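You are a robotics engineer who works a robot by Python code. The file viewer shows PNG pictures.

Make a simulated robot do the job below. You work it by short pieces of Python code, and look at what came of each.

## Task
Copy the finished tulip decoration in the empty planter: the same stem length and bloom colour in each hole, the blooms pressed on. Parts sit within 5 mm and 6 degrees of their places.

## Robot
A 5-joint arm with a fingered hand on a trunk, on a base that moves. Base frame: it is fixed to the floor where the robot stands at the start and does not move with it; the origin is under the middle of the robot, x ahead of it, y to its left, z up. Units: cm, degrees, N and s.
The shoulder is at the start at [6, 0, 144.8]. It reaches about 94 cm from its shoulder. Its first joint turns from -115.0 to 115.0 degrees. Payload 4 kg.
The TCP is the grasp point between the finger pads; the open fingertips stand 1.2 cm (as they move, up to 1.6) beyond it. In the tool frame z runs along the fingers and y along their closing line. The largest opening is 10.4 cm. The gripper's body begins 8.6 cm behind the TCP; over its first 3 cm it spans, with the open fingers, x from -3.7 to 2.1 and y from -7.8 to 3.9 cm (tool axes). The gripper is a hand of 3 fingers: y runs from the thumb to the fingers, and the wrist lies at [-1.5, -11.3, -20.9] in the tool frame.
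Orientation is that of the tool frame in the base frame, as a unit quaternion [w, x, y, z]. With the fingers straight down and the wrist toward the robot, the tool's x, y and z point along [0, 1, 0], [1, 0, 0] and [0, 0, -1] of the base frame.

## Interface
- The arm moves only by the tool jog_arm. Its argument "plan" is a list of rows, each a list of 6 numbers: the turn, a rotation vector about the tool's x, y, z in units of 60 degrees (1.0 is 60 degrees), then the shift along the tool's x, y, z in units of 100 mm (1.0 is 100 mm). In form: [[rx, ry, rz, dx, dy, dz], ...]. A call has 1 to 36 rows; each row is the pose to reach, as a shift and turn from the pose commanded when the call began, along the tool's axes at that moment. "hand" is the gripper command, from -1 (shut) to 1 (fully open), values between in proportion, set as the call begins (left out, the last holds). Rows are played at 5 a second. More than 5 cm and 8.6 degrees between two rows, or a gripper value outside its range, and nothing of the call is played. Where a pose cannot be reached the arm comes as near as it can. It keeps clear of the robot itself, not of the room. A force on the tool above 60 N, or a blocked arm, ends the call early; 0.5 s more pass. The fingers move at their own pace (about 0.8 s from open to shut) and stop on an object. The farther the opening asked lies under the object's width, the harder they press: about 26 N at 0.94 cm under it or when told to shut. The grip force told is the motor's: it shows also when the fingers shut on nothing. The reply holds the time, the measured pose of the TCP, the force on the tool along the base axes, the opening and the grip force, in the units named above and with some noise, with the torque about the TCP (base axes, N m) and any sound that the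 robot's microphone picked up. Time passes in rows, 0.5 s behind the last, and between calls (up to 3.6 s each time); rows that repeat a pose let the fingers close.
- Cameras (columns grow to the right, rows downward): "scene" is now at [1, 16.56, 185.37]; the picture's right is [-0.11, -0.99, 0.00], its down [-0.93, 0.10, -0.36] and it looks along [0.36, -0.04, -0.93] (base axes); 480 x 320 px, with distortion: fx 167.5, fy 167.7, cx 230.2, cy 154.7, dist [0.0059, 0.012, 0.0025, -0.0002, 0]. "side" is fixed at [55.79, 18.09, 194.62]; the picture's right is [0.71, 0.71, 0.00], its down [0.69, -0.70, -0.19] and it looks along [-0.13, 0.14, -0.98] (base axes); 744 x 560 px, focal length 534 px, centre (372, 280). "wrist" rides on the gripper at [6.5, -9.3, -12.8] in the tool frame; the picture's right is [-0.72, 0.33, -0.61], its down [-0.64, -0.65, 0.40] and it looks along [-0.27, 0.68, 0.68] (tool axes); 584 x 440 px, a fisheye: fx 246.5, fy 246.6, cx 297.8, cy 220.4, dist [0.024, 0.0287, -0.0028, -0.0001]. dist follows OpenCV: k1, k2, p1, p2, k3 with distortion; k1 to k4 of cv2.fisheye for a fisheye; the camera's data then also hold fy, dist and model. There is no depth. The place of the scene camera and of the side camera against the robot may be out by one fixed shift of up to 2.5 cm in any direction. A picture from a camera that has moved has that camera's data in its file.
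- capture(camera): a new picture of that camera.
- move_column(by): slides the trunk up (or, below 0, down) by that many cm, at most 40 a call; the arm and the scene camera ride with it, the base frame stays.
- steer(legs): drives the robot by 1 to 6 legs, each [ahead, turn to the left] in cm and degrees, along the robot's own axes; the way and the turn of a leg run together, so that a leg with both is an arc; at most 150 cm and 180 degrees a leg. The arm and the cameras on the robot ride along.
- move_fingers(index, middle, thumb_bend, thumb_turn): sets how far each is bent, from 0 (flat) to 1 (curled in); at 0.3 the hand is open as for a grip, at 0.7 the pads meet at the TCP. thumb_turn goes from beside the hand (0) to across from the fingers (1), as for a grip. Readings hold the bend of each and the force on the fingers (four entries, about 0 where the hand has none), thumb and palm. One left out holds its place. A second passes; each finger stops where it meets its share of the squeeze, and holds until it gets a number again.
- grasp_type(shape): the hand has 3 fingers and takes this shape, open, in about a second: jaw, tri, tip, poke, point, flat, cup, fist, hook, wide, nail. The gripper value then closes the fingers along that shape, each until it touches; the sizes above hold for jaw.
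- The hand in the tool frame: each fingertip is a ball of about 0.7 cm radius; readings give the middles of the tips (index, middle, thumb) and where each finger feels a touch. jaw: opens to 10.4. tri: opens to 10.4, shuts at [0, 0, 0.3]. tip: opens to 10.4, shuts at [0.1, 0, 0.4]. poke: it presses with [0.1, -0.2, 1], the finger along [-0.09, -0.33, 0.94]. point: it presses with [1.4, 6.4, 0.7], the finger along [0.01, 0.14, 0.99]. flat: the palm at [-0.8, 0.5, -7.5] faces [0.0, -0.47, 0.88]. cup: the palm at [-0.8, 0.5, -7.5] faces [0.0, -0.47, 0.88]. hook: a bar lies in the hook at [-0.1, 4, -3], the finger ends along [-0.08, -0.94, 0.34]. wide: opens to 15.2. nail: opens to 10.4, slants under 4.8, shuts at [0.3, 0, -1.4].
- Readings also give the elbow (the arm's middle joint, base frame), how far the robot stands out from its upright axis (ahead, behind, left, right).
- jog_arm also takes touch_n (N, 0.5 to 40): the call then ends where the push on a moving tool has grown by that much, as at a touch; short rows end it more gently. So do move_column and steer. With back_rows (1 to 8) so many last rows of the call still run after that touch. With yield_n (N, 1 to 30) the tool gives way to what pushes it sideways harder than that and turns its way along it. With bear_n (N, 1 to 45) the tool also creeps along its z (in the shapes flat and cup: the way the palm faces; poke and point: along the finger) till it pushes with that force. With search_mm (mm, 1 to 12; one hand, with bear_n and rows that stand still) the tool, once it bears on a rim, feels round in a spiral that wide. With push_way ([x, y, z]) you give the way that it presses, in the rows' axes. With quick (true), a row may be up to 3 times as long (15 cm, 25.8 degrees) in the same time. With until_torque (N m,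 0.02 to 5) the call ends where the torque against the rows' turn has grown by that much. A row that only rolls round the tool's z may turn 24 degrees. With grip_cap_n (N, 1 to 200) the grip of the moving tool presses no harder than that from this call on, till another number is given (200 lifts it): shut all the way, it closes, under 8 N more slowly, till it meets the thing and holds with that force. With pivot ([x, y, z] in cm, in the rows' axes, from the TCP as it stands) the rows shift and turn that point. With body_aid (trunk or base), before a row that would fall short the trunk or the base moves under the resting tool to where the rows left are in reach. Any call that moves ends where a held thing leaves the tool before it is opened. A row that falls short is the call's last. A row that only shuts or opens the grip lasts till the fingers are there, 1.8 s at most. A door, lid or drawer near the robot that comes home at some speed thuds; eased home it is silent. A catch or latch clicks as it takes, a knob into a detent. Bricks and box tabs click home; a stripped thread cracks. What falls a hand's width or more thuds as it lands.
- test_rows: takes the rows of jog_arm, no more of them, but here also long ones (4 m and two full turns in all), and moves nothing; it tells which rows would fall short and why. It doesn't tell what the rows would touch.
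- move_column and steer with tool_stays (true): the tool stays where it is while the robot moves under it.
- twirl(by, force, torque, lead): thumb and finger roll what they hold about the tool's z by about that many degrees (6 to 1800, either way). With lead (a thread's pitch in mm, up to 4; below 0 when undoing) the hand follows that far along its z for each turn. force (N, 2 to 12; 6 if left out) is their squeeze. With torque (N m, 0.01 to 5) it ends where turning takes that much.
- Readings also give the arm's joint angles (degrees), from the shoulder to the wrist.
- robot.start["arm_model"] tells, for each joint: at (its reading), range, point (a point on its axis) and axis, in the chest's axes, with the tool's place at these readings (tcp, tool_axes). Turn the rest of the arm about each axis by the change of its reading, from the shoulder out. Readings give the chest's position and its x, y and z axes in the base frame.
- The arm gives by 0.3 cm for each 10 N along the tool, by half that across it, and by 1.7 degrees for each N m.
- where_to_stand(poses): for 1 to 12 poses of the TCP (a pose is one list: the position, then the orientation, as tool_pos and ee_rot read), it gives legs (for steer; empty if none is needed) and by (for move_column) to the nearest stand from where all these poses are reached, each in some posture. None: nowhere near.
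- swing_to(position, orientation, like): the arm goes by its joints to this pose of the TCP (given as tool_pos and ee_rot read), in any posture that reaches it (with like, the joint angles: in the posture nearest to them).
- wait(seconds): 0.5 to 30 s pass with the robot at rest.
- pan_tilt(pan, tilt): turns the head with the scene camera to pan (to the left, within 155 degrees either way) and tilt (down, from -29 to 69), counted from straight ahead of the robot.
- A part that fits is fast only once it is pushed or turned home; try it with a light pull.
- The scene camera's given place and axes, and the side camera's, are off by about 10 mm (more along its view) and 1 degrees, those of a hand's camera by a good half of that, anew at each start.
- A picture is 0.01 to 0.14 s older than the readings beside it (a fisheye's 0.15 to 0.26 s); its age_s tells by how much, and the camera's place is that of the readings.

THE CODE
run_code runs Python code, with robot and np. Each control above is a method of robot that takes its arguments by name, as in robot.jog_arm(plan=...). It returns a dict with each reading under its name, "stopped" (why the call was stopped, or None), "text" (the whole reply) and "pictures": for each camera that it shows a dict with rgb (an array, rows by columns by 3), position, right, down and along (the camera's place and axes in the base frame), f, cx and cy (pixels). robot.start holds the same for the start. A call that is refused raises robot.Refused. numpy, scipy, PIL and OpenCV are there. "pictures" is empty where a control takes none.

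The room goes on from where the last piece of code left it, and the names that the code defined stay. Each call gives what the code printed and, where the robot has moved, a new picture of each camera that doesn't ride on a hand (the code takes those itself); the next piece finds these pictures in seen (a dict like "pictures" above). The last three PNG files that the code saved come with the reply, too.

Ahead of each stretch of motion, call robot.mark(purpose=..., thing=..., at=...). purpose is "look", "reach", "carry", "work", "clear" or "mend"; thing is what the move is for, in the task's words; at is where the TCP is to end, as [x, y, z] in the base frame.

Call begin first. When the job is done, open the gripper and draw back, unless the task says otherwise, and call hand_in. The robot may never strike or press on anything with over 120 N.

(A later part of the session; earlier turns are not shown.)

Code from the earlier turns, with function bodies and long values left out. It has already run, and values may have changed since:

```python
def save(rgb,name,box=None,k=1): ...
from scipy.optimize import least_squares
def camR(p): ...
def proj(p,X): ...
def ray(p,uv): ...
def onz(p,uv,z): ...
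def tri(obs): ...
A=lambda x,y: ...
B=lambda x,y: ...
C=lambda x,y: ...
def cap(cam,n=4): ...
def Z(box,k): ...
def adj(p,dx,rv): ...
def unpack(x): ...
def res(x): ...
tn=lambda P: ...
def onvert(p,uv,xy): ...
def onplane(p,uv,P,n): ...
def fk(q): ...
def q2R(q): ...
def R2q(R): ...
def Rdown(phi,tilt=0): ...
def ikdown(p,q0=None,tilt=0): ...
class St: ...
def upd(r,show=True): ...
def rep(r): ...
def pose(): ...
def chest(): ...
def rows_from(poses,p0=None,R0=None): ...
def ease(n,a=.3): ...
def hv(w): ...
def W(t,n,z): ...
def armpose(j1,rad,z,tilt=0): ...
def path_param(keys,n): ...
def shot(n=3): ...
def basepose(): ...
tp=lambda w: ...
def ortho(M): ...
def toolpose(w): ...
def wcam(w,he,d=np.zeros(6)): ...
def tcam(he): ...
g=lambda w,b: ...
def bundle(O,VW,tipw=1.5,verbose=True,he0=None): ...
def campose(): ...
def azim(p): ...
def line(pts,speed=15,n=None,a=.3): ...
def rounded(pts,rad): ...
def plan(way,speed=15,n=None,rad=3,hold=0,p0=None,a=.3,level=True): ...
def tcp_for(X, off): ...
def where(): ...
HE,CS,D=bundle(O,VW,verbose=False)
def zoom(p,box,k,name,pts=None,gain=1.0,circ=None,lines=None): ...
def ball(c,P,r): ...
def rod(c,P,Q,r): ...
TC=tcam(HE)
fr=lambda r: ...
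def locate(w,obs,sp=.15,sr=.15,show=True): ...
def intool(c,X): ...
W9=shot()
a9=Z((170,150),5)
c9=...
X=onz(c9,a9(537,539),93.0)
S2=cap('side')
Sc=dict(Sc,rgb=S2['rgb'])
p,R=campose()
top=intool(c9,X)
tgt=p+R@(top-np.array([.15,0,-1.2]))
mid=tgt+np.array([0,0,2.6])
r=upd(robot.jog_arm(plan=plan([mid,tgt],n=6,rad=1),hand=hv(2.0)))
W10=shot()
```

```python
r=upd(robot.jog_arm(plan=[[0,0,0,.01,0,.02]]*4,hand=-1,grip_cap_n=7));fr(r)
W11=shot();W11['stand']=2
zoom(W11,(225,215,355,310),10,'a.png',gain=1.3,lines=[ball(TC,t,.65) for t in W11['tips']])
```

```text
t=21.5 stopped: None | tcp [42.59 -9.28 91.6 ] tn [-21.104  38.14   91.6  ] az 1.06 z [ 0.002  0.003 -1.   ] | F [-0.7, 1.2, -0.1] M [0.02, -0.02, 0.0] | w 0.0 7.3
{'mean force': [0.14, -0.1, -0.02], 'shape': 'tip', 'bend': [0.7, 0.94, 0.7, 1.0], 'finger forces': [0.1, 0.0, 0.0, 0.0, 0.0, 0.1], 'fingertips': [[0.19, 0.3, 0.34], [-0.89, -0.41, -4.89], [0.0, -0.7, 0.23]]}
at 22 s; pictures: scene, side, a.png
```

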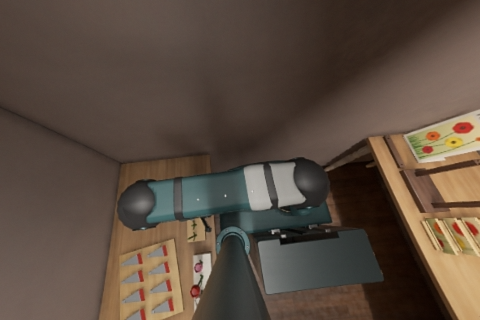

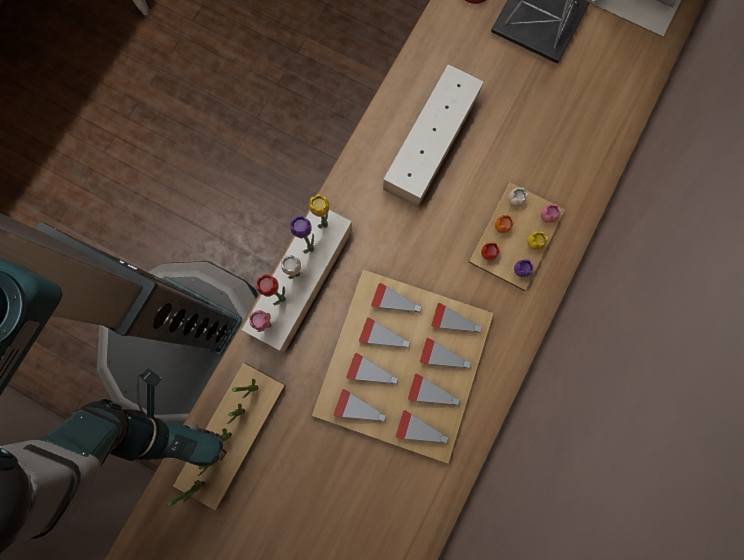

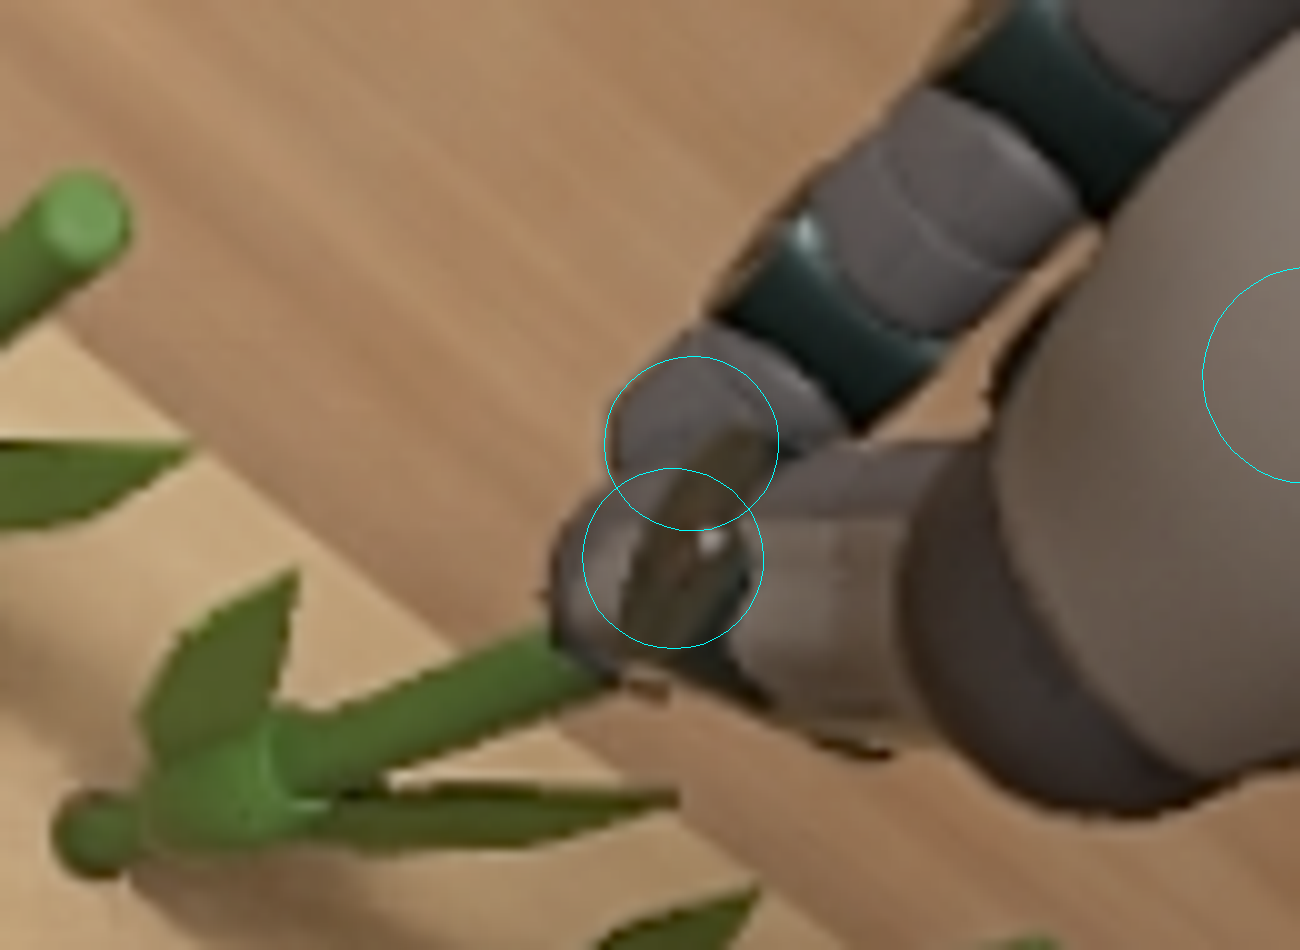

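```python
p,R=c9['T']
tips=[p+R@t for t in W9['tips']]
Sc=dict(CS['s'],rgb=S2['rgb'])
zoom(Sc,(205,435,245,470),24,'a.png',gain=1.6,lines=[ball(Sc,tips[0],.65)])
S3=cap('side');Sc3=dict(CS['s'],rgb=S3['rgb'])
zoom(Sc3,(190,410,250,470),14,'b.png',gain=1.3,pts=proj(Sc3,[X,D['s3']]))
print(S2['age_s'])
save(W11['rgb'],'c.png',None,2)
```

```text
0.028
at 22 s; pictures: a.png, b.png, c.png
```

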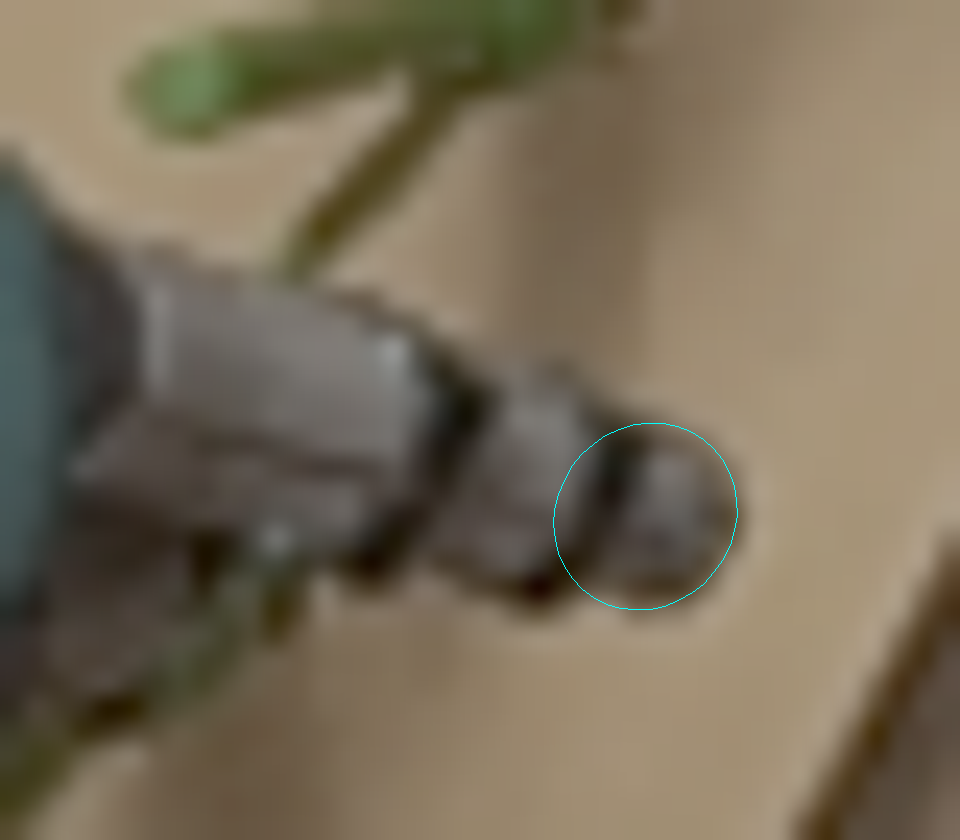

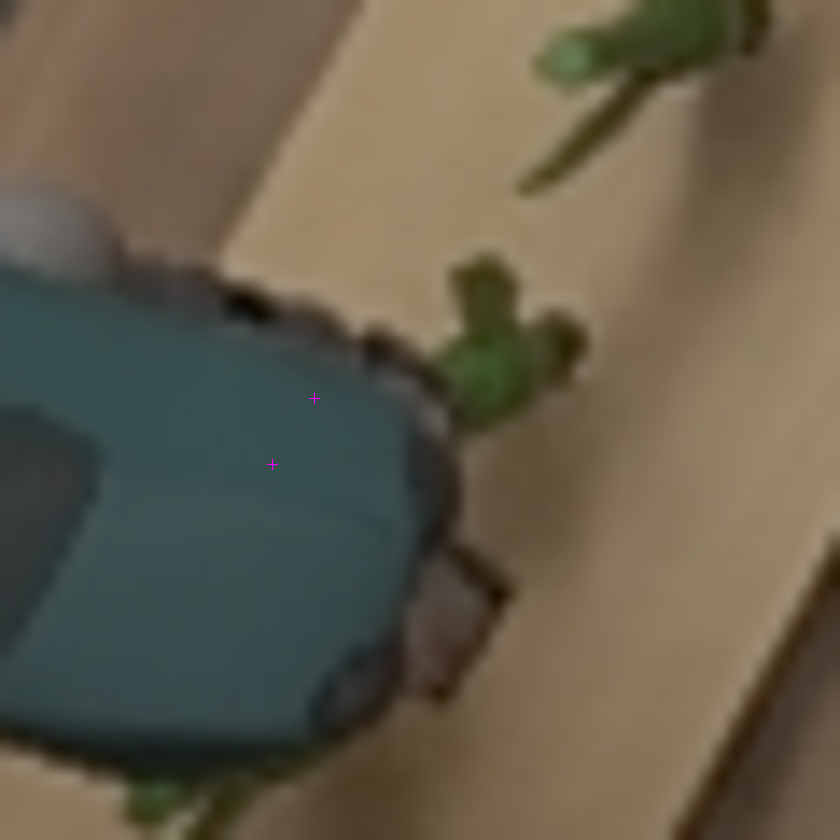

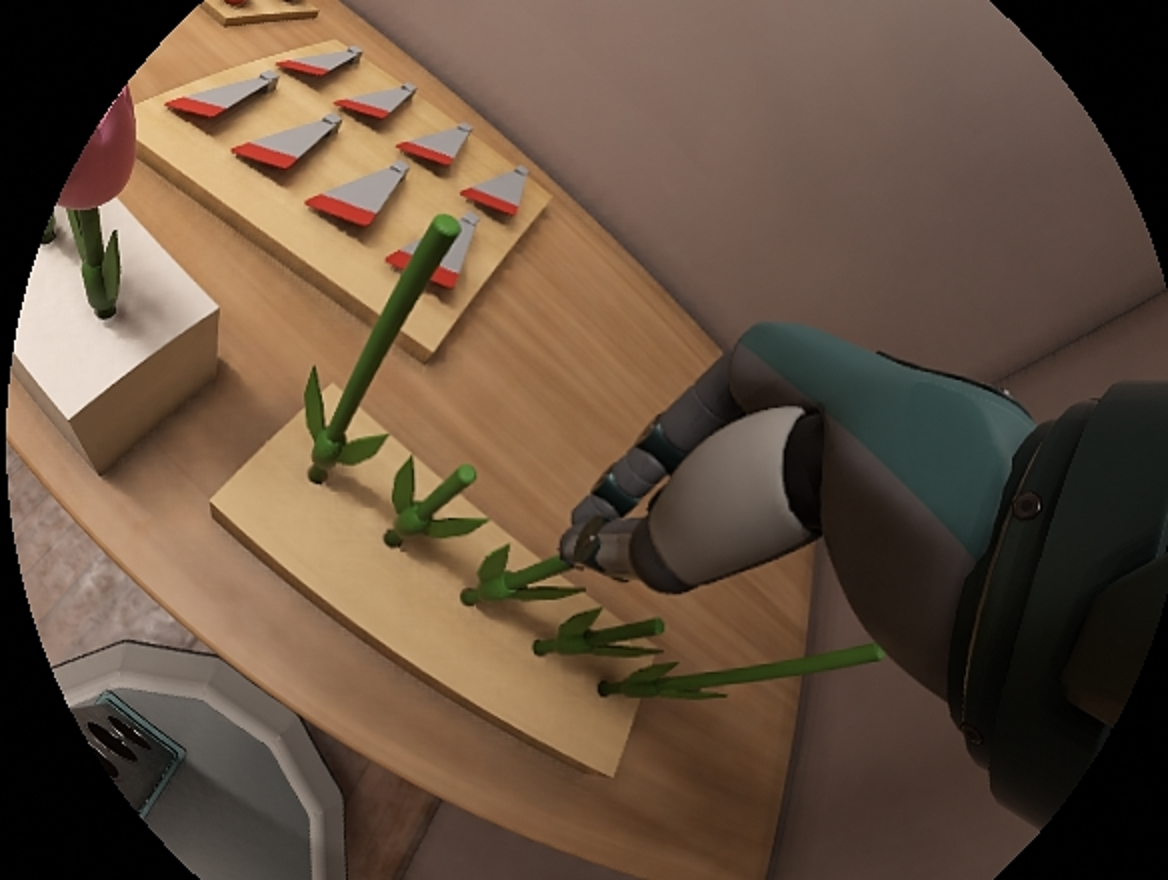

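```python
robot.mark(purpose='mend',thing='medium stem',at=[float(v) for v in W(-21.9,38.1,95.4)])
p,R=campose()
r=upd(robot.jog_arm(plan=plan([p+W(0,0,2.8),p+W(-.7,0,3.9)],n=4,rad=1)));fr(r)
r=upd(robot.grasp_type(shape='tri'));fr(r)
r=upd(robot.jog_arm(plan=[[0]*6]*3,hand=hv(1.6)));fr(r)
where()
W12=shot();W12['stand']=2;zoom(W12,(170,150,410,380),5,'a.png',gain=1.3,lines=[ball(TC,t,.65) for t in W12['tips']])
```

```text
t=22.7 stopped: None | tcp [42.75 -9.95 95.64] tn [-21.792  38.101  95.64 ] az 0.42 z [ 0.006  0.001 -1.   ] | F [-0.2, -0.4, -0.5] M [-0.04, 0.01, 0.01] | w 0.0 7.0
{'shape': 'tip', 'bend': [0.7, 1.0, 0.7, 1.0], 'finger forces': [0.0, 0.0, 0.0, 0.0, 0.0, 0.0], 'fingertips': [[0.19, 0.3, 0.34], [-0.9, -0.19, -5.77], [0.0, -0.7, 0.23]]}
t=23.7 stopped: None | tcp [42.78 -9.94 95.61] tn [-21.791  38.133  95.61 ] az 0.42 z [ 0.006  0.001 -1.   ] | F [-0.6, -0.2, 0.5] M [-0.01, 0.03, 0.0] | w 9.51 0.0
{'shape': 'tri', 'bend': [0.34, 0.36, 0.33, 0.97], 'finger forces': [0.0, 0.0, 0.1, 0.0, 0.0, 0.0], 'fingertips': [[0.73, 5.1, 0.49], [-0.91, 5.1, 0.3], [-0.01, -5.58, 0.3]]}
t=26.5 stopped: None | tcp [42.78 -9.94 95.61] tn [-21.791  38.133  95.61 ] az 0.42 z [ 0.006  0.001 -1.   ] | F [-0.2, 0.0, 0.5] M [0.01, 0.0, -0.01] | w 1.43 0.1
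{'mean force': [0.1, 0.05, 0.11], 'shape': 'tri', 'bend': [0.64, 0.63, 0.65, 1.0], 'finger forces': [0.0, 0.0, 0.1, 0.0, 0.0, 0.0], 'fingertips': [[0.83, 1.48, 0.4], [-0.94, 1.63, 0.36], [0.02, -1.63, 0.3]]}
cam tcp [-21.72   38.187  95.618] az 0.30 (ideal 0.27) tilt t,n [0.02  0.246]
at 27 s; pictures: scene, side, a.png
```

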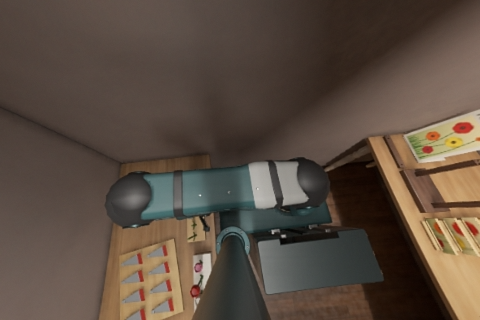

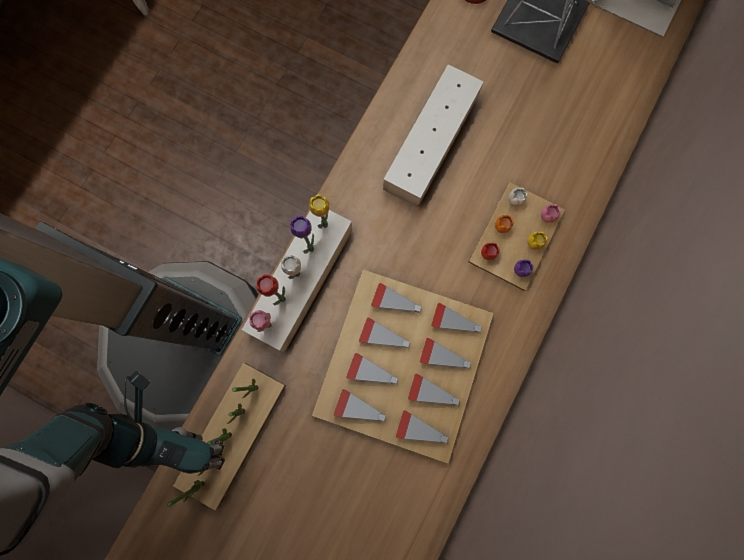

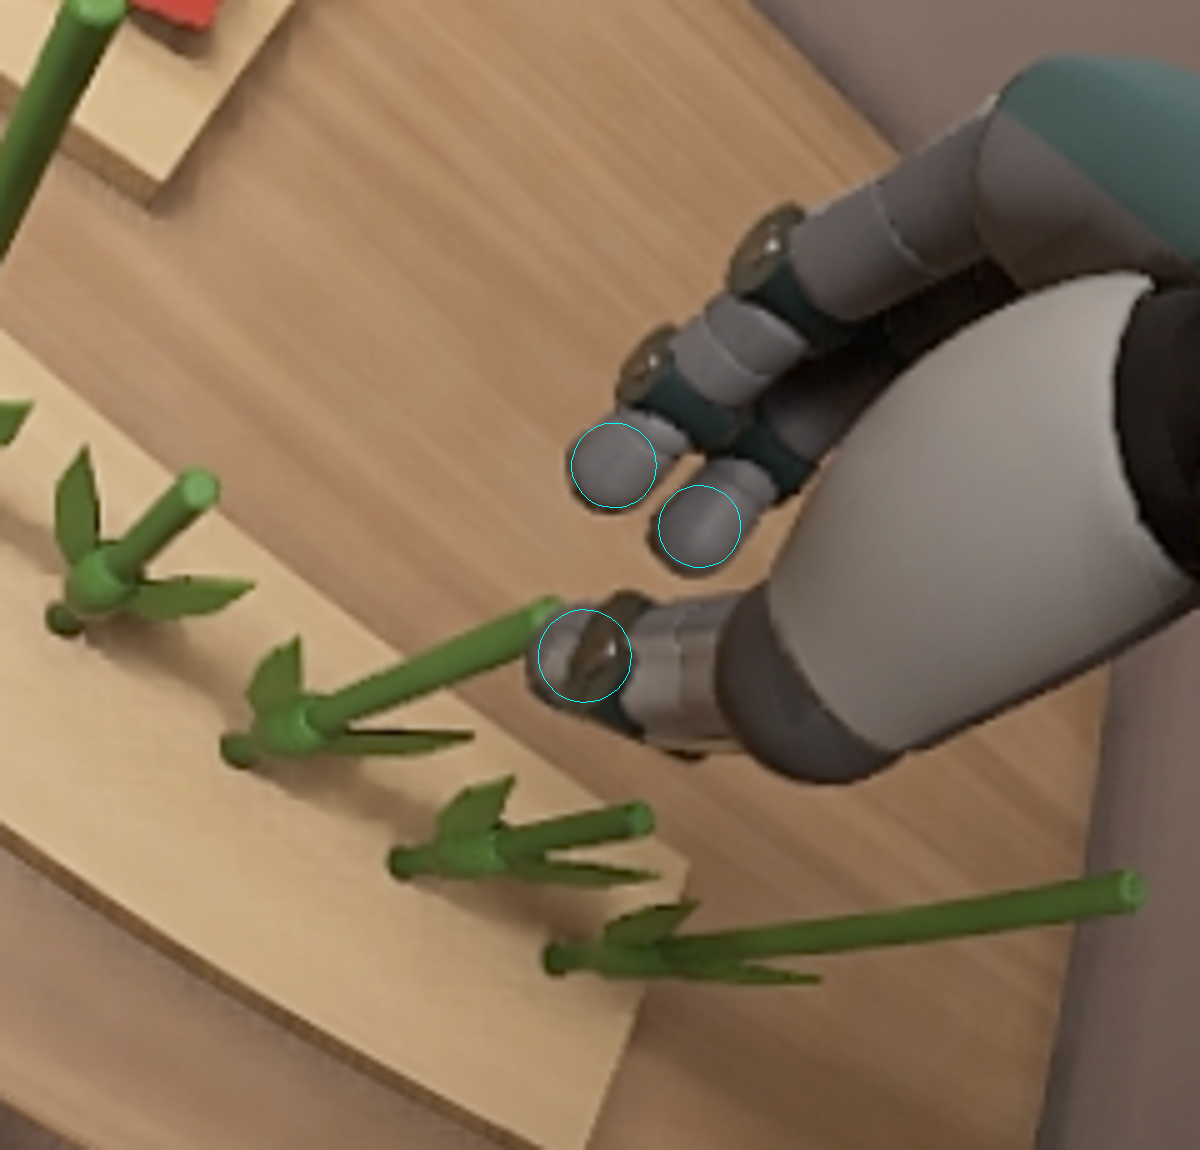

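```python
r=upd(robot.grasp_type(shape='tip'));fr(r)
r=upd(robot.jog_arm(plan=[[0]*6]*2,hand=hv(.8),grip_cap_n=10));fr(r)
r=upd(robot.move_fingers(middle=.69,thumb_bend=.57));fr(r)
W13=shot();W13['stand']=2;zoom(W13,(170,150,410,380),5,'a.png',gain=1.3,lines=[ball(TC,t,.65) for t in W13['tips']])
```

```text
t=27.4 stopped: None | tcp [42.78 -9.94 95.62] tn [-21.791  38.133  95.62 ] az 0.42 z [ 0.006  0.001 -1.   ] | F [0.3, 0.2, -0.1] M [0.01, -0.02, 0.02] | w 9.48 0.1
{'shape': 'tip', 'bend': [0.33, 0.92, 0.34, 0.98], 'finger forces': [0.0, 0.0, 0.1, 0.1, 0.0, 0.0], 'fingertips': [[0.08, 5.45, 0.38], [-0.92, -0.37, -4.55], [0.04, -5.78, 0.23]]}
t=29.8 stopped: None | tcp [42.78 -9.94 95.61] tn [-21.791  38.133  95.61 ] az 0.42 z [ 0.006  0.001 -1.   ] | F [-0.6, -0.6, 0.3] M [0.03, 0.0, 0.0] | w 0.87 0.1
{'mean force': [-0.1, -0.05, 0.02], 'shape': 'tip', 'bend': [0.67, 0.93, 0.66, 1.0], 'finger forces': [0.0, 0.0, 0.1, 0.1, 0.0, 0.0], 'fingertips': [[0.1, 1.02, 0.44], [-0.91, -0.41, -4.8], [0.0, -1.18, 0.28]]}
t=31.1 stopped: None | tcp [42.78 -9.94 95.61] tn [-21.791  38.133  95.61 ] az 0.42 z [ 0.006  0.001 -1.   ] | F [-0.1, 0.7, 0.0] M [-0.03, -0.01, 0.03] | w 2.24 0.1
{'mean force': [0.03, 0.03, -0.1], 'shape': 'fingers', 'bend': [0.66, 0.87, 0.58, 1.0], 'finger forces': [0.1, 0.0, 0.0, 0.1, 0.0, 0.1], 'fingertips': [[0.09, 1.02, 0.4], [-0.97, -0.35, -3.71], [-0.19, -2.62, 0.35]]}
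at 31 s; pictures: scene, side, a.png
```

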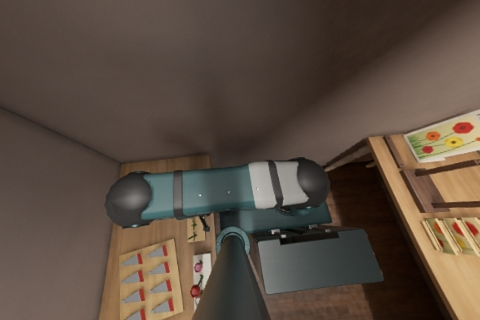

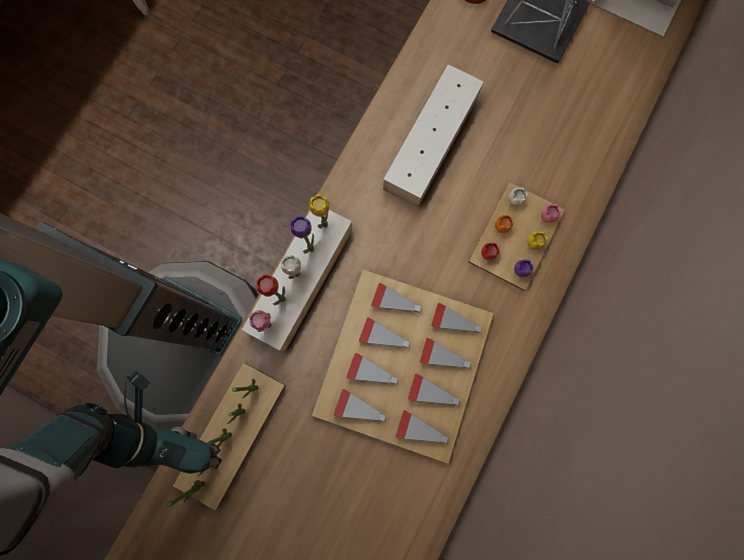

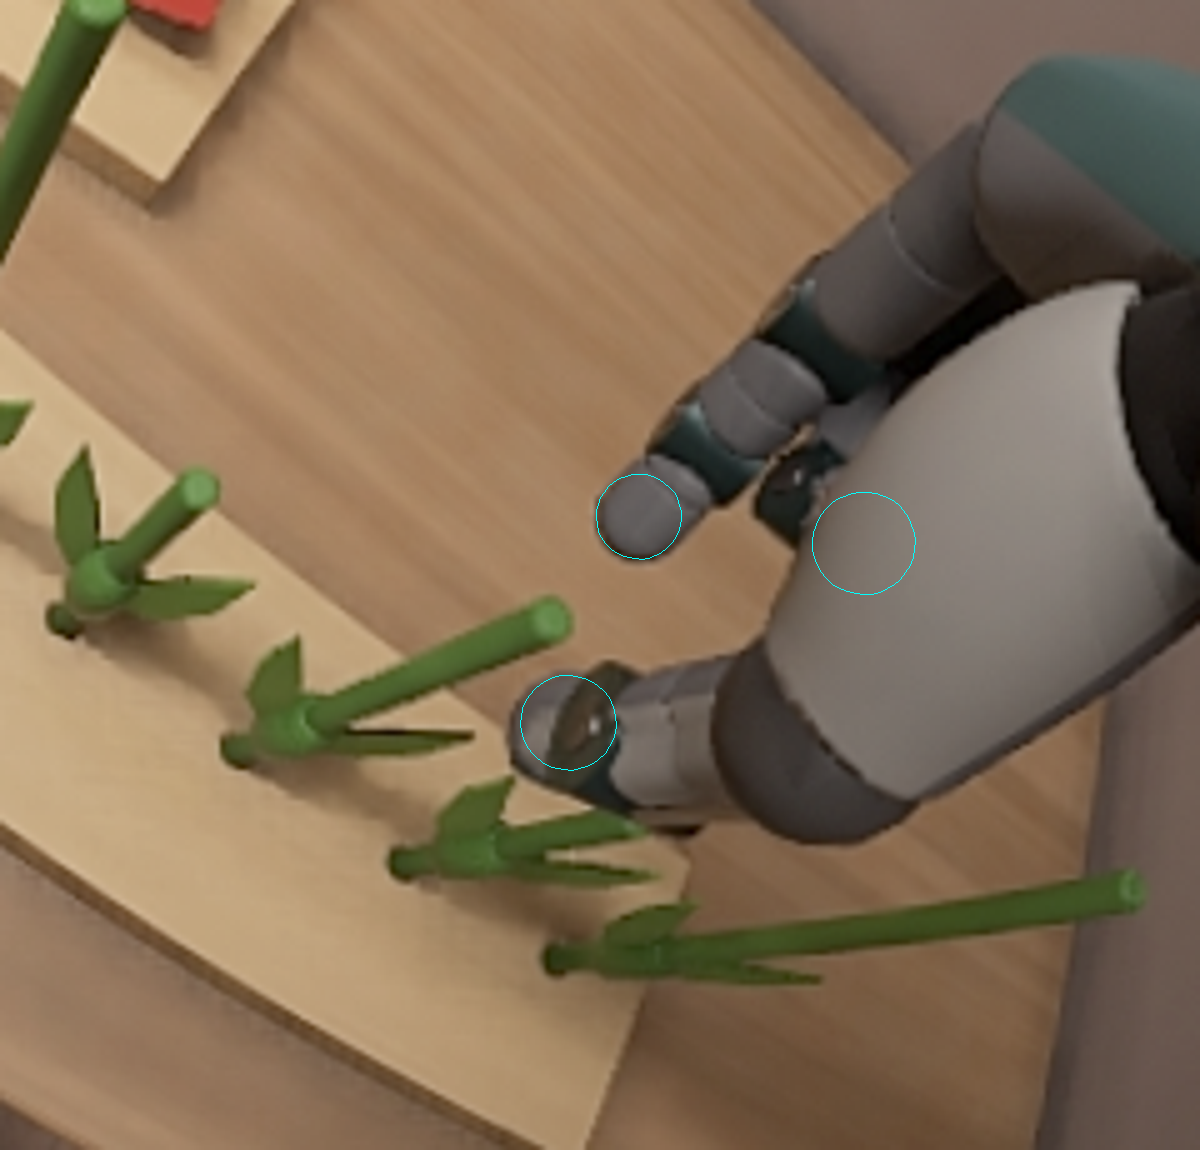

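```python
r=upd(robot.wait(seconds=1.0));fr(r)
```

```text
t=32.1 stopped: None | tcp [42.78 -9.94 95.61] tn [-21.791  38.133  95.61 ] az 0.42 z [ 0.006  0.001 -1.   ] | F [0.7, -0.7, -0.6] M [-0.01, -0.01, -0.03] | w 2.24 0.0
{'mean force': [0.08, -0.11, 0.26], 'shape': 'fingers', 'bend': [0.66, 0.85, 0.58, 1.0], 'finger forces': [0.0, 0.0, 0.0, 0.1, 0.0, 0.1], 'fingertips': [[0.09, 1.02, 0.4], [-0.93, -0.29, -2.98], [-0.19, -2.62, 0.35]]}
at 32 s; pictures: scene, side
```

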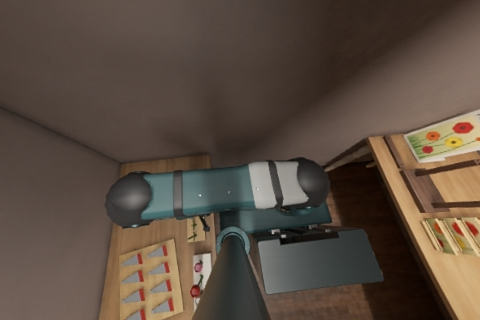

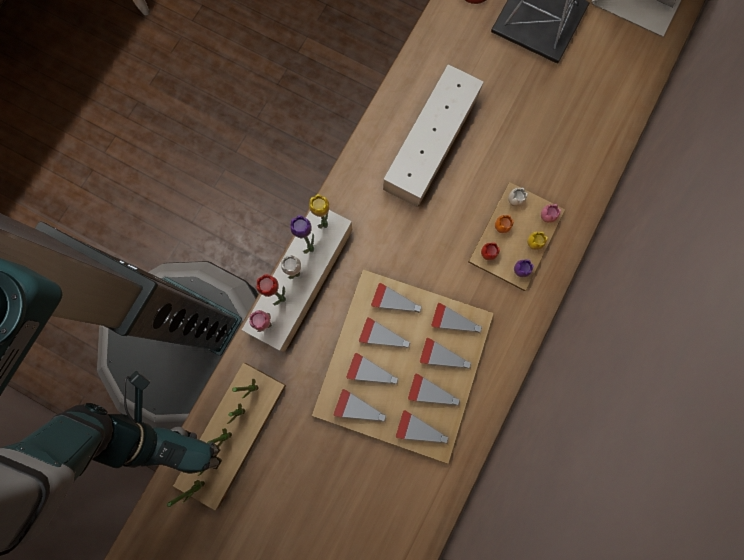

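```python
r=upd(robot.move_fingers(middle=.66));fr(r);print(r['text'])
```

```text
t=33.4 stopped: None | tcp [42.78 -9.94 95.61] tn [-21.791  38.133  95.61 ] az 0.42 z [ 0.006  0.001 -1.   ] | F [0.4, -0.1, -0.8] M [-0.01, -0.02, 0.0] | w 2.24 0.1
{'mean force': [-0.01, -0.11, 0.11], 'shape': 'fingers', 'bend': [0.66, 0.8, 0.58, 1.0], 'finger forces': [0.0, 0.0, 0.1, 0.0, 0.0, 0.0], 'fingertips': [[0.09, 1.02, 0.4], [-0.99, -0.07, -2.08], [-0.19, -2.62, 0.35]]}
clock: 33.4
tool_pos: [42.78, -9.94, 95.61]
ee_rot: [0.002, 0.594, 0.804, 0.002]
ft_force: [0.4, -0.1, -0.8]
mean force: [-0.01, -0.11, 0.11]
moment: [-0.01, -0.02, 0.0]
grip_width: 2.24
grip_force: 0.1
shape: fingers
bend: [0.66, 0.8, 0.58, 1.0]
finger forces: [0.0, 0.0, 0.1, 0.0, 0.0, 0.0]
fingertips: [[0.09, 1.02, 0.4], [-0.99, -0.07, -2.08], [-0.19, -2.62, 0.35]]
joint angles: [-90.2, 72.5, 0.0, 124.7, 0.0, -54.4, 0.0]
elbow: [38.73, -12.36, 151.1]
trunk travel left (down, up): [-96.1, 2.9]
robot x, y, heading: [5.15, -16.88, -73.4]
stands out: [28.6, 28.6, 43.3, 32.6]
chest position: [5.22, -16.6, 144.7]
chest axes: [[0.2893, -0.9572, 0.0], [0.9572, 0.2893, -0.0002], [0.0002, 0.0001, 1.0]]
head pan, tilt: [-6.2, 68.8]
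at 33 s; pictures: scene, side
```

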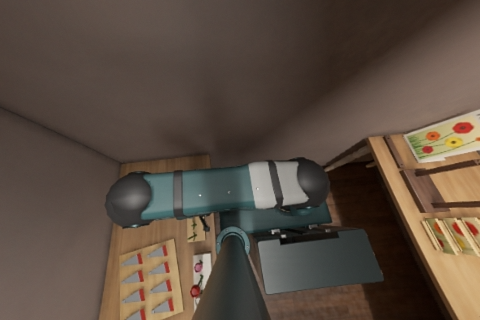

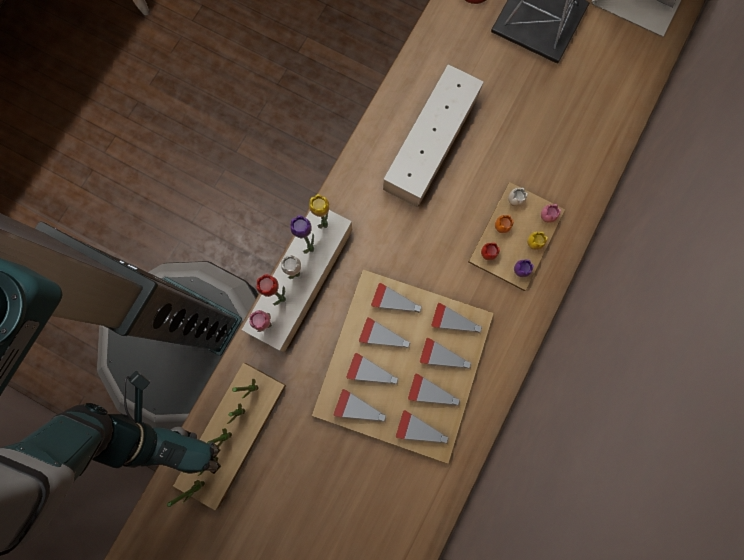

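```python
r=upd(robot.move_fingers(middle=.695));fr(r)
r=upd(robot.wait(seconds=2.5));fr(r)
W13=shot();W13['stand']=2;zoom(W13,(170,150,410,380),5,'a.png',gain=1.3,lines=[ball(TC,t,.65) for t in W13['tips']])
```

```text
t=34.7 stopped: None | tcp [42.78 -9.94 95.61] tn [-21.791  38.133  95.61 ] az 0.42 z [ 0.006  0.001 -1.   ] | F [0.7, -0.1, -0.5] M [0.02, 0.03, -0.01] | w 2.21 0.1
{'mean force': [0.12, -0.11, -0.09], 'shape': 'fingers', 'bend': [0.66, 0.78, 0.58, 1.0], 'finger forces': [0.0, 0.0, 0.0, 0.1, 0.1, 0.0], 'fingertips': [[0.09, 1.02, 0.4], [-1.1, -0.31, -1.44], [-0.12, -2.53, 0.29]]}
t=37.2 stopped: None | tcp [42.78 -9.94 95.61] tn [-21.791  38.133  95.61 ] az 0.42 z [ 0.006  0.001 -1.   ] | F [-0.8, -0.5, -0.5] M [-0.03, 0.03, 0.01] | w 2.27 0.0
{'mean force': [-0.17, -0.04, 0.16], 'shape': 'fingers', 'bend': [0.66, 0.72, 0.58, 1.0], 'finger forces': [0.0, 0.0, 0.0, 0.0, 0.0, 0.0], 'fingertips': [[0.09, 1.02, 0.4], [-1.03, 0.23, -0.12], [-0.12, -2.53, 0.29]]}
at 37 s; pictures: scene, side, a.png
```

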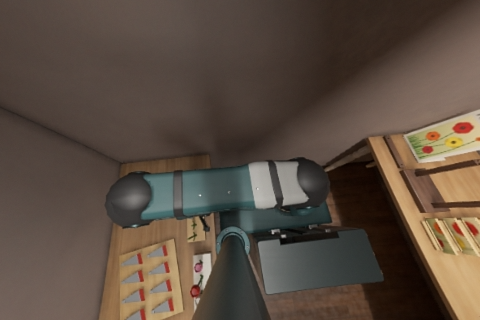

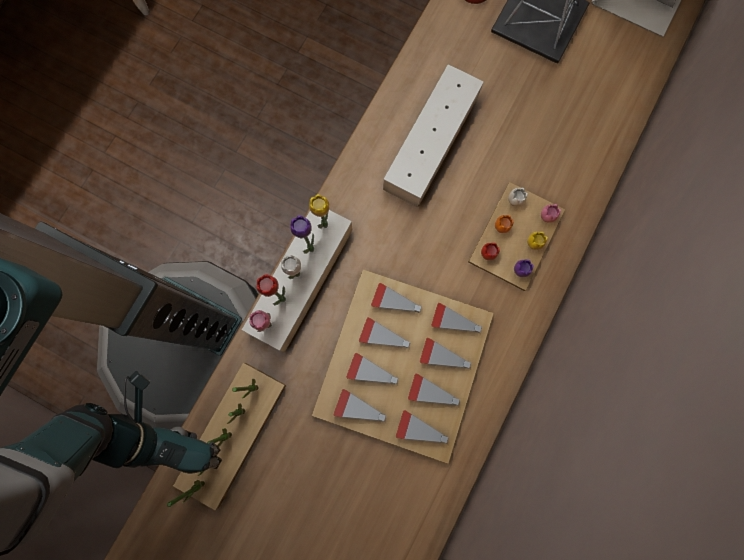

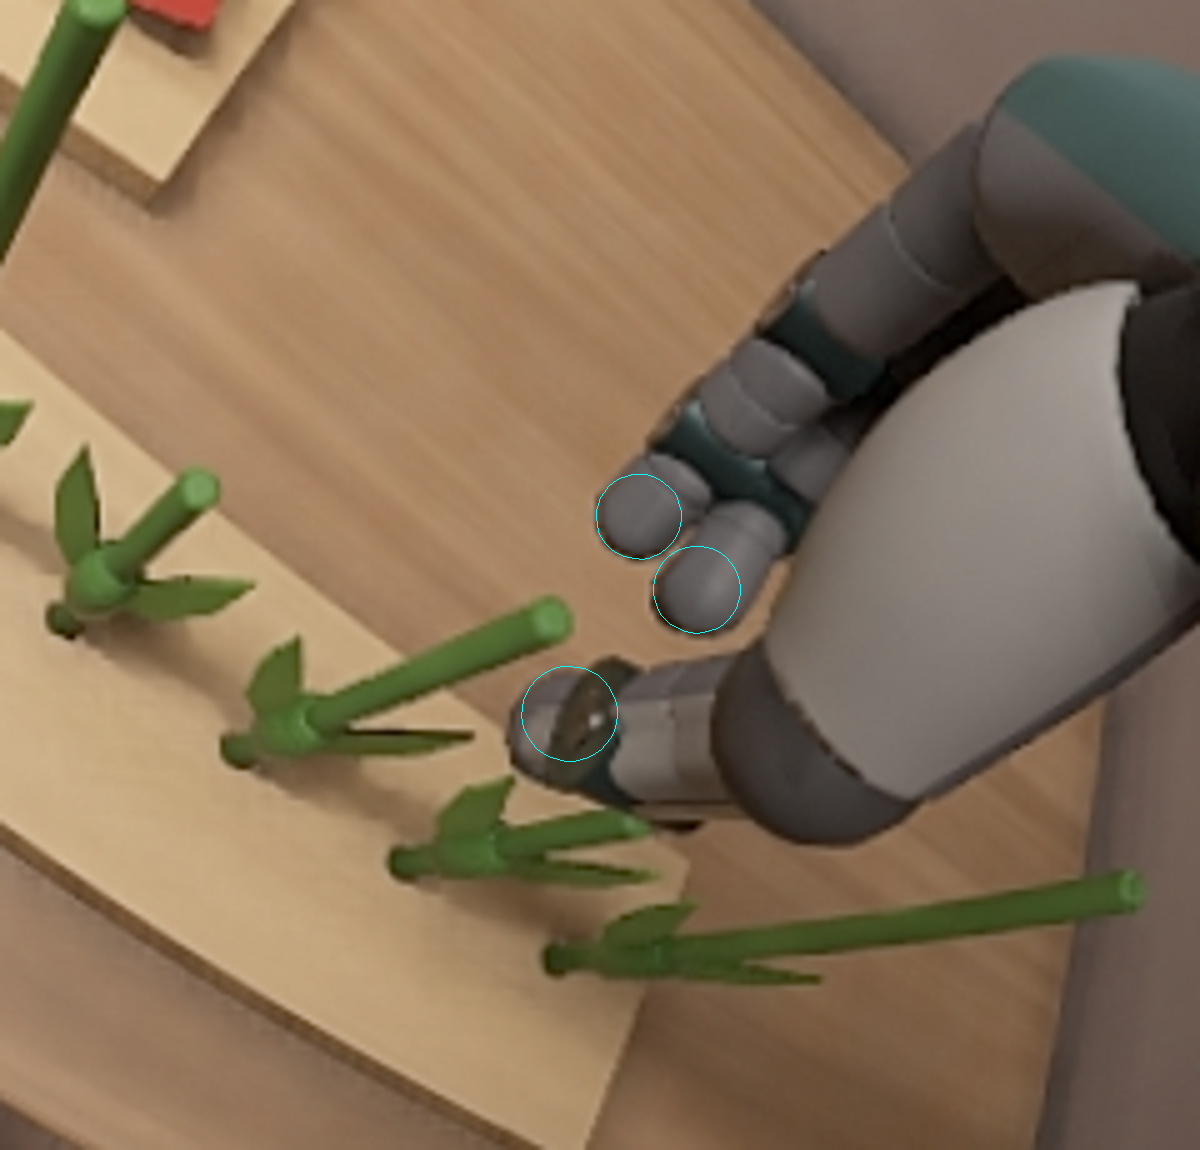

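```python
r=upd(robot.move_fingers(middle=.675));fr(r)
W13=shot();W13['stand']=2
c13=locate(W13,[(D['s2'],a9(199,489)),(D['s5'],a9(1131,890)),(D['b2'],a9(65,618)),(D['b3'],a9(240,749)),(D['b4'],a9(406,863)),(D['b5'],a9(561,958))])
X=onz(c13,a9(550,618),93.0);print(tn(X),intool(c13,X))
zoom(W13,(250,225,340,305),12,'a.png',gain=1.3,lines=[ball(TC,t,.65) for t in W13['tips']],pts=[a9(550,618)])
```

```text
t=38.1 stopped: None | tcp [42.78 -9.94 95.61] tn [-21.791  38.133  95.61 ] az 0.42 z [ 0.006  0.001 -1.   ] | F [-0.3, 0.2, 0.9] M [0.0, 0.02, 0.0] | w 2.22 0.1
{'mean force': [-0.14, 0.14, -0.08], 'shape': 'fingers', 'bend': [0.66, 0.67, 0.58, 1.0], 'finger forces': [0.0, 0.0, 0.1, 0.0, 0.0, 0.1], 'fingertips': [[0.09, 1.02, 0.4], [-1.04, 1.05, 0.45], [-0.12, -2.53, 0.29]]}
shift [-0.069  0.147 -0.144] rot [ 0.032  0.049 -0.035] res [[0.2, -0.1], [-0.1, -0.0], [0.1, 0.1], [-0.2, 0.1], [0.1, -0.1], [-0.1, 0.0]]
[-22.001  38.256  93.   ] [-0.214 -0.088  2.473]
at 38 s; pictures: scene, side, a.png
```

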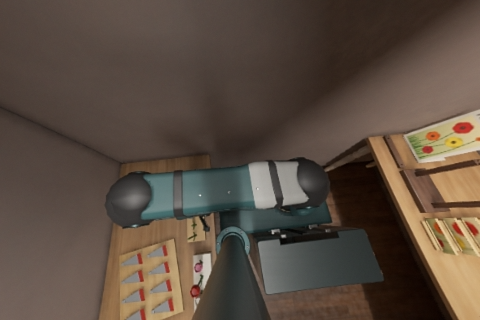

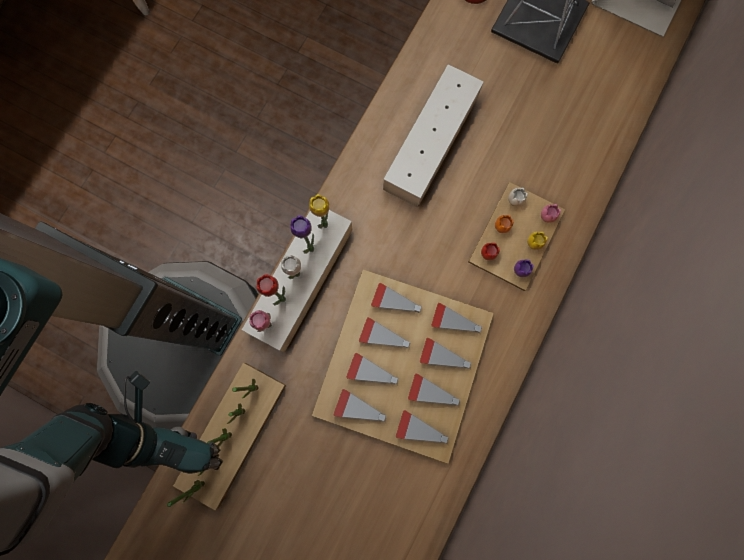

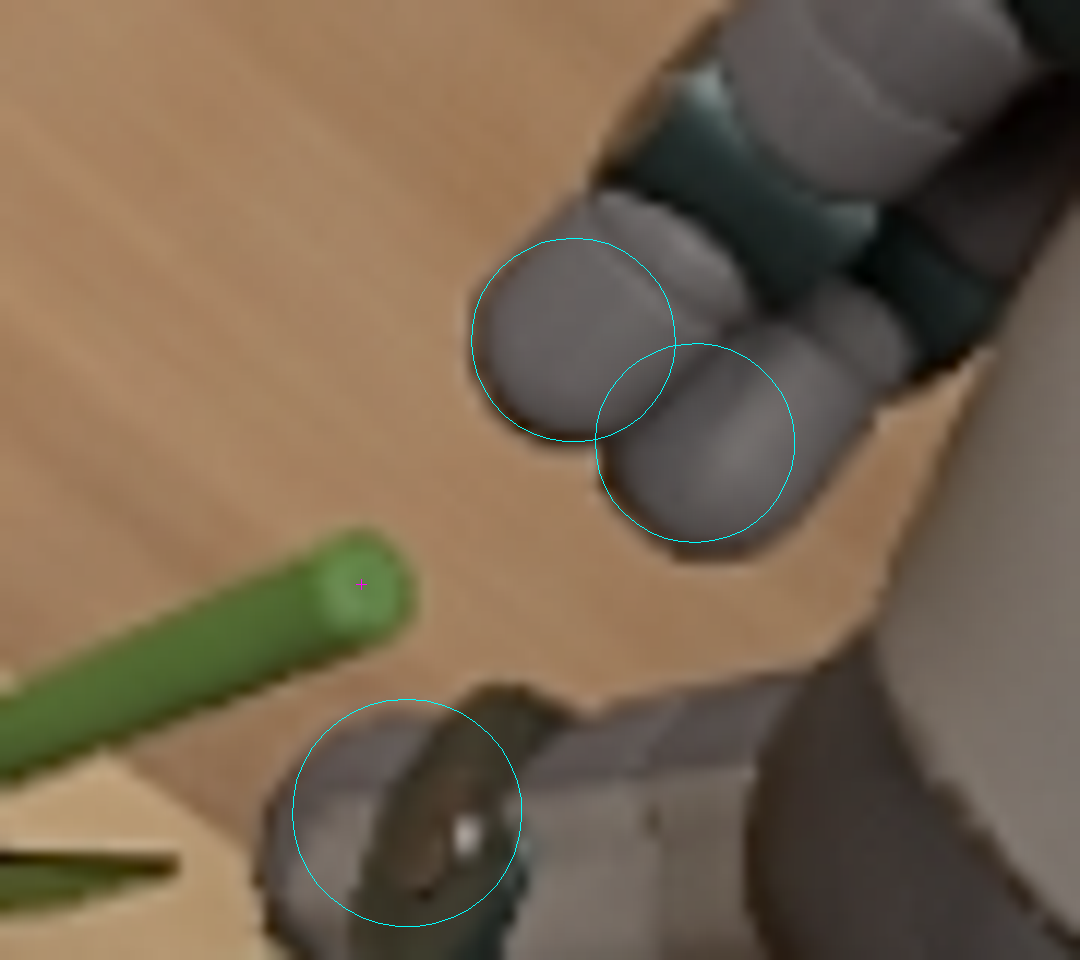

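```python
r=upd(robot.move_fingers(middle=.70));fr(r)
p,R=campose()
tgt=p+R@(intool(c13,X)-np.array([-.2,-.15,-3.0]))
robot.mark(purpose='reach',thing='medium stem',at=[float(v) for v in tgt])
r=upd(robot.jog_arm(plan=plan([tgt],n=5),grip_cap_n=8));fr(r)
W14=shot();W14['stand']=2
zoom(W14,(225,215,355,310),10,'a.png',gain=1.3,lines=[ball(TC,t,.65) for t in W14['tips']]+rod(TC,[-.2,-.15,-3],[-.2,-.15,11],.35))
```

```text
t=39.0 stopped: None | tcp [42.78 -9.94 95.61] tn [-21.791  38.133  95.61 ] az 0.42 z [ 0.006  0.001 -1.   ] | F [-0.7, -0.2, 0.7] M [0.01, -0.02, 0.03] | w 2.19 0.2
{'mean force': [0.08, 0.29, -0.15], 'shape': 'fingers', 'bend': [0.67, 0.69, 0.58, 1.0], 'finger forces': [0.0, 0.0, 0.0, 0.0, 0.0, 0.0], 'fingertips': [[0.08, 0.99, 0.4], [-1.13, 0.77, 0.4], [-0.12, -2.53, 0.29]]}
t=40.4 stopped: None | tcp [42.93 -9.88 90.11] tn [-21.776  38.293  90.11 ] az 0.33 z [-0.003 -0.    -1.   ] | F [-0.3, 0.1, -0.4] M [-0.03, 0.02, -0.01] | w 2.19 0.0
{'shape': 'fingers', 'bend': [0.67, 0.69, 0.58, 1.0], 'finger forces': [0.1, 0.0, 0.0, 0.0, 0.0, 0.0], 'fingertips': [[0.08, 0.99, 0.4], [-1.13, 0.77, 0.4], [-0.12, -2.53, 0.29]]}
at 40 s; pictures: scene, side, a.png
```

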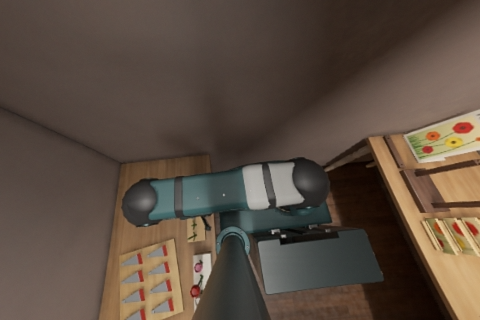

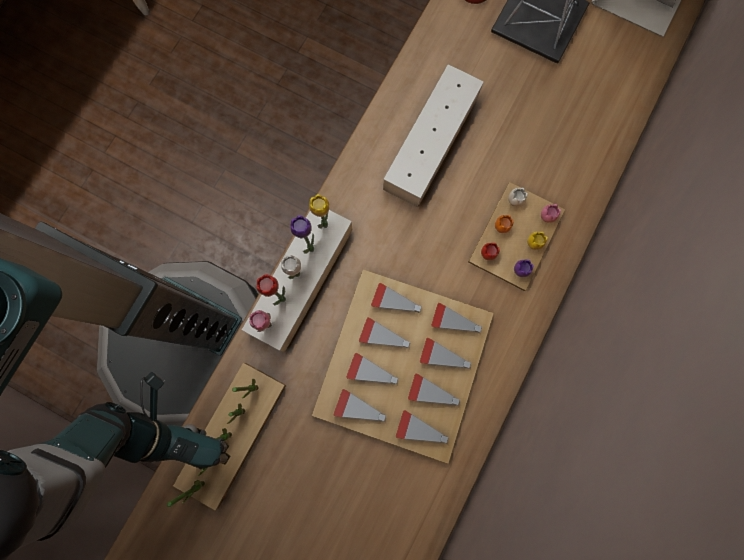

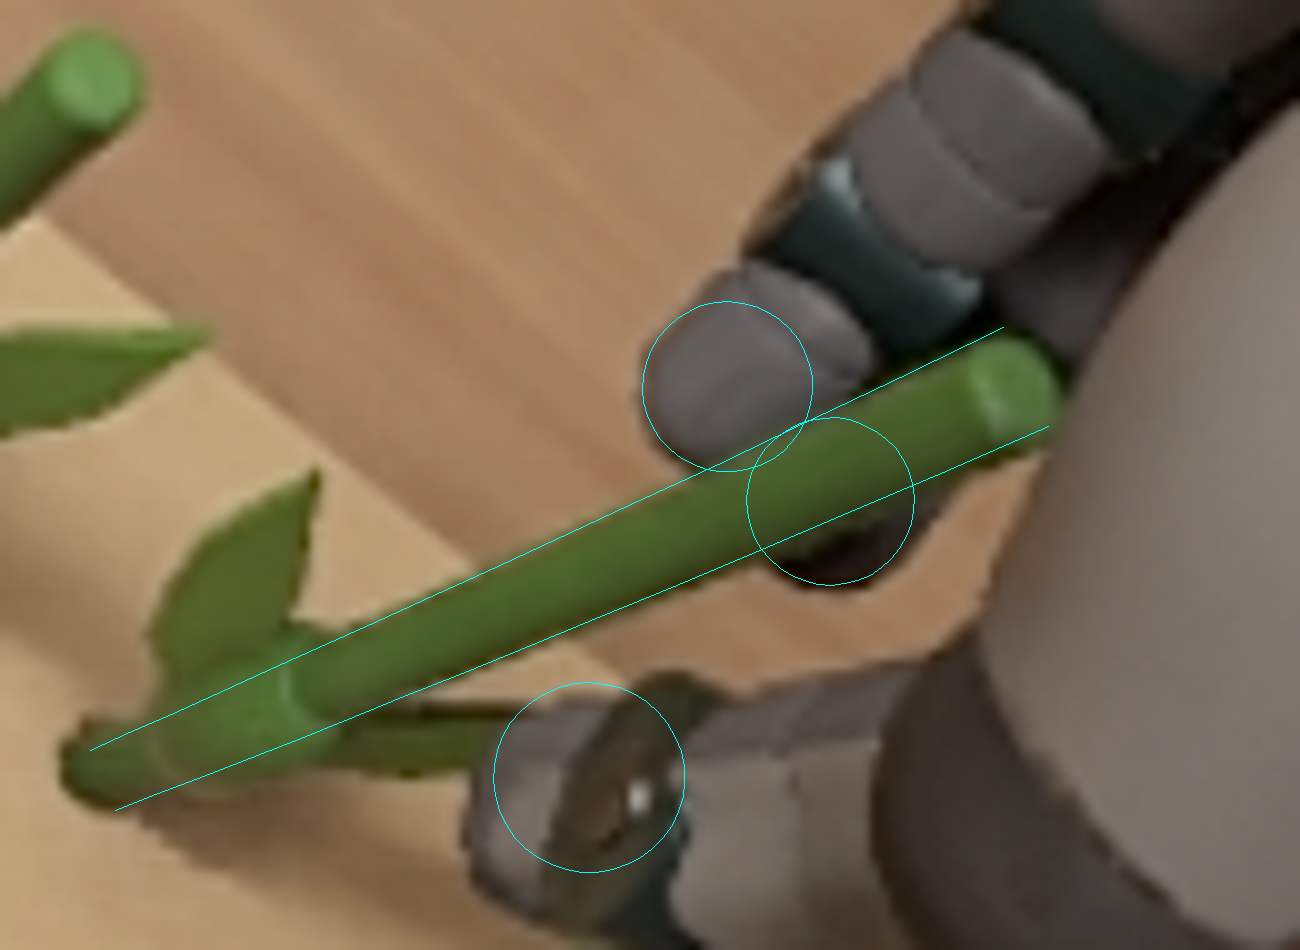

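```python
r=upd(robot.move_fingers(thumb_bend=.70));fr(r)
W15=shot();W15['stand']=2
zoom(W15,(225,215,355,310),10,'a.png',gain=1.3,lines=[ball(TC,t,.65) for t in W15['tips']]+rod(TC,[-.3,.05,-3],[-.2,-.15,11],.35))
```

```text
t=41.7 stopped: None | tcp [42.93 -9.88 90.12] tn [-21.776  38.293  90.12 ] az 0.33 z [-0.006 -0.001 -1.   ] | F [-0.2, -0.6, 0.2] M [-0.01, -0.02, 0.0] | w 0.77 0.1
{'mean force': [-0.23, 0.03, 0.03], 'shape': 'fingers', 'bend': [0.67, 0.69, 0.68, 1.0], 'finger forces': [0.0, 0.0, 0.0, 0.0, 0.0, 0.0], 'fingertips': [[0.08, 0.99, 0.4], [-1.13, 0.77, 0.4], [0.07, -1.34, 0.36]]}
at 42 s; pictures: scene, side, a.png
```

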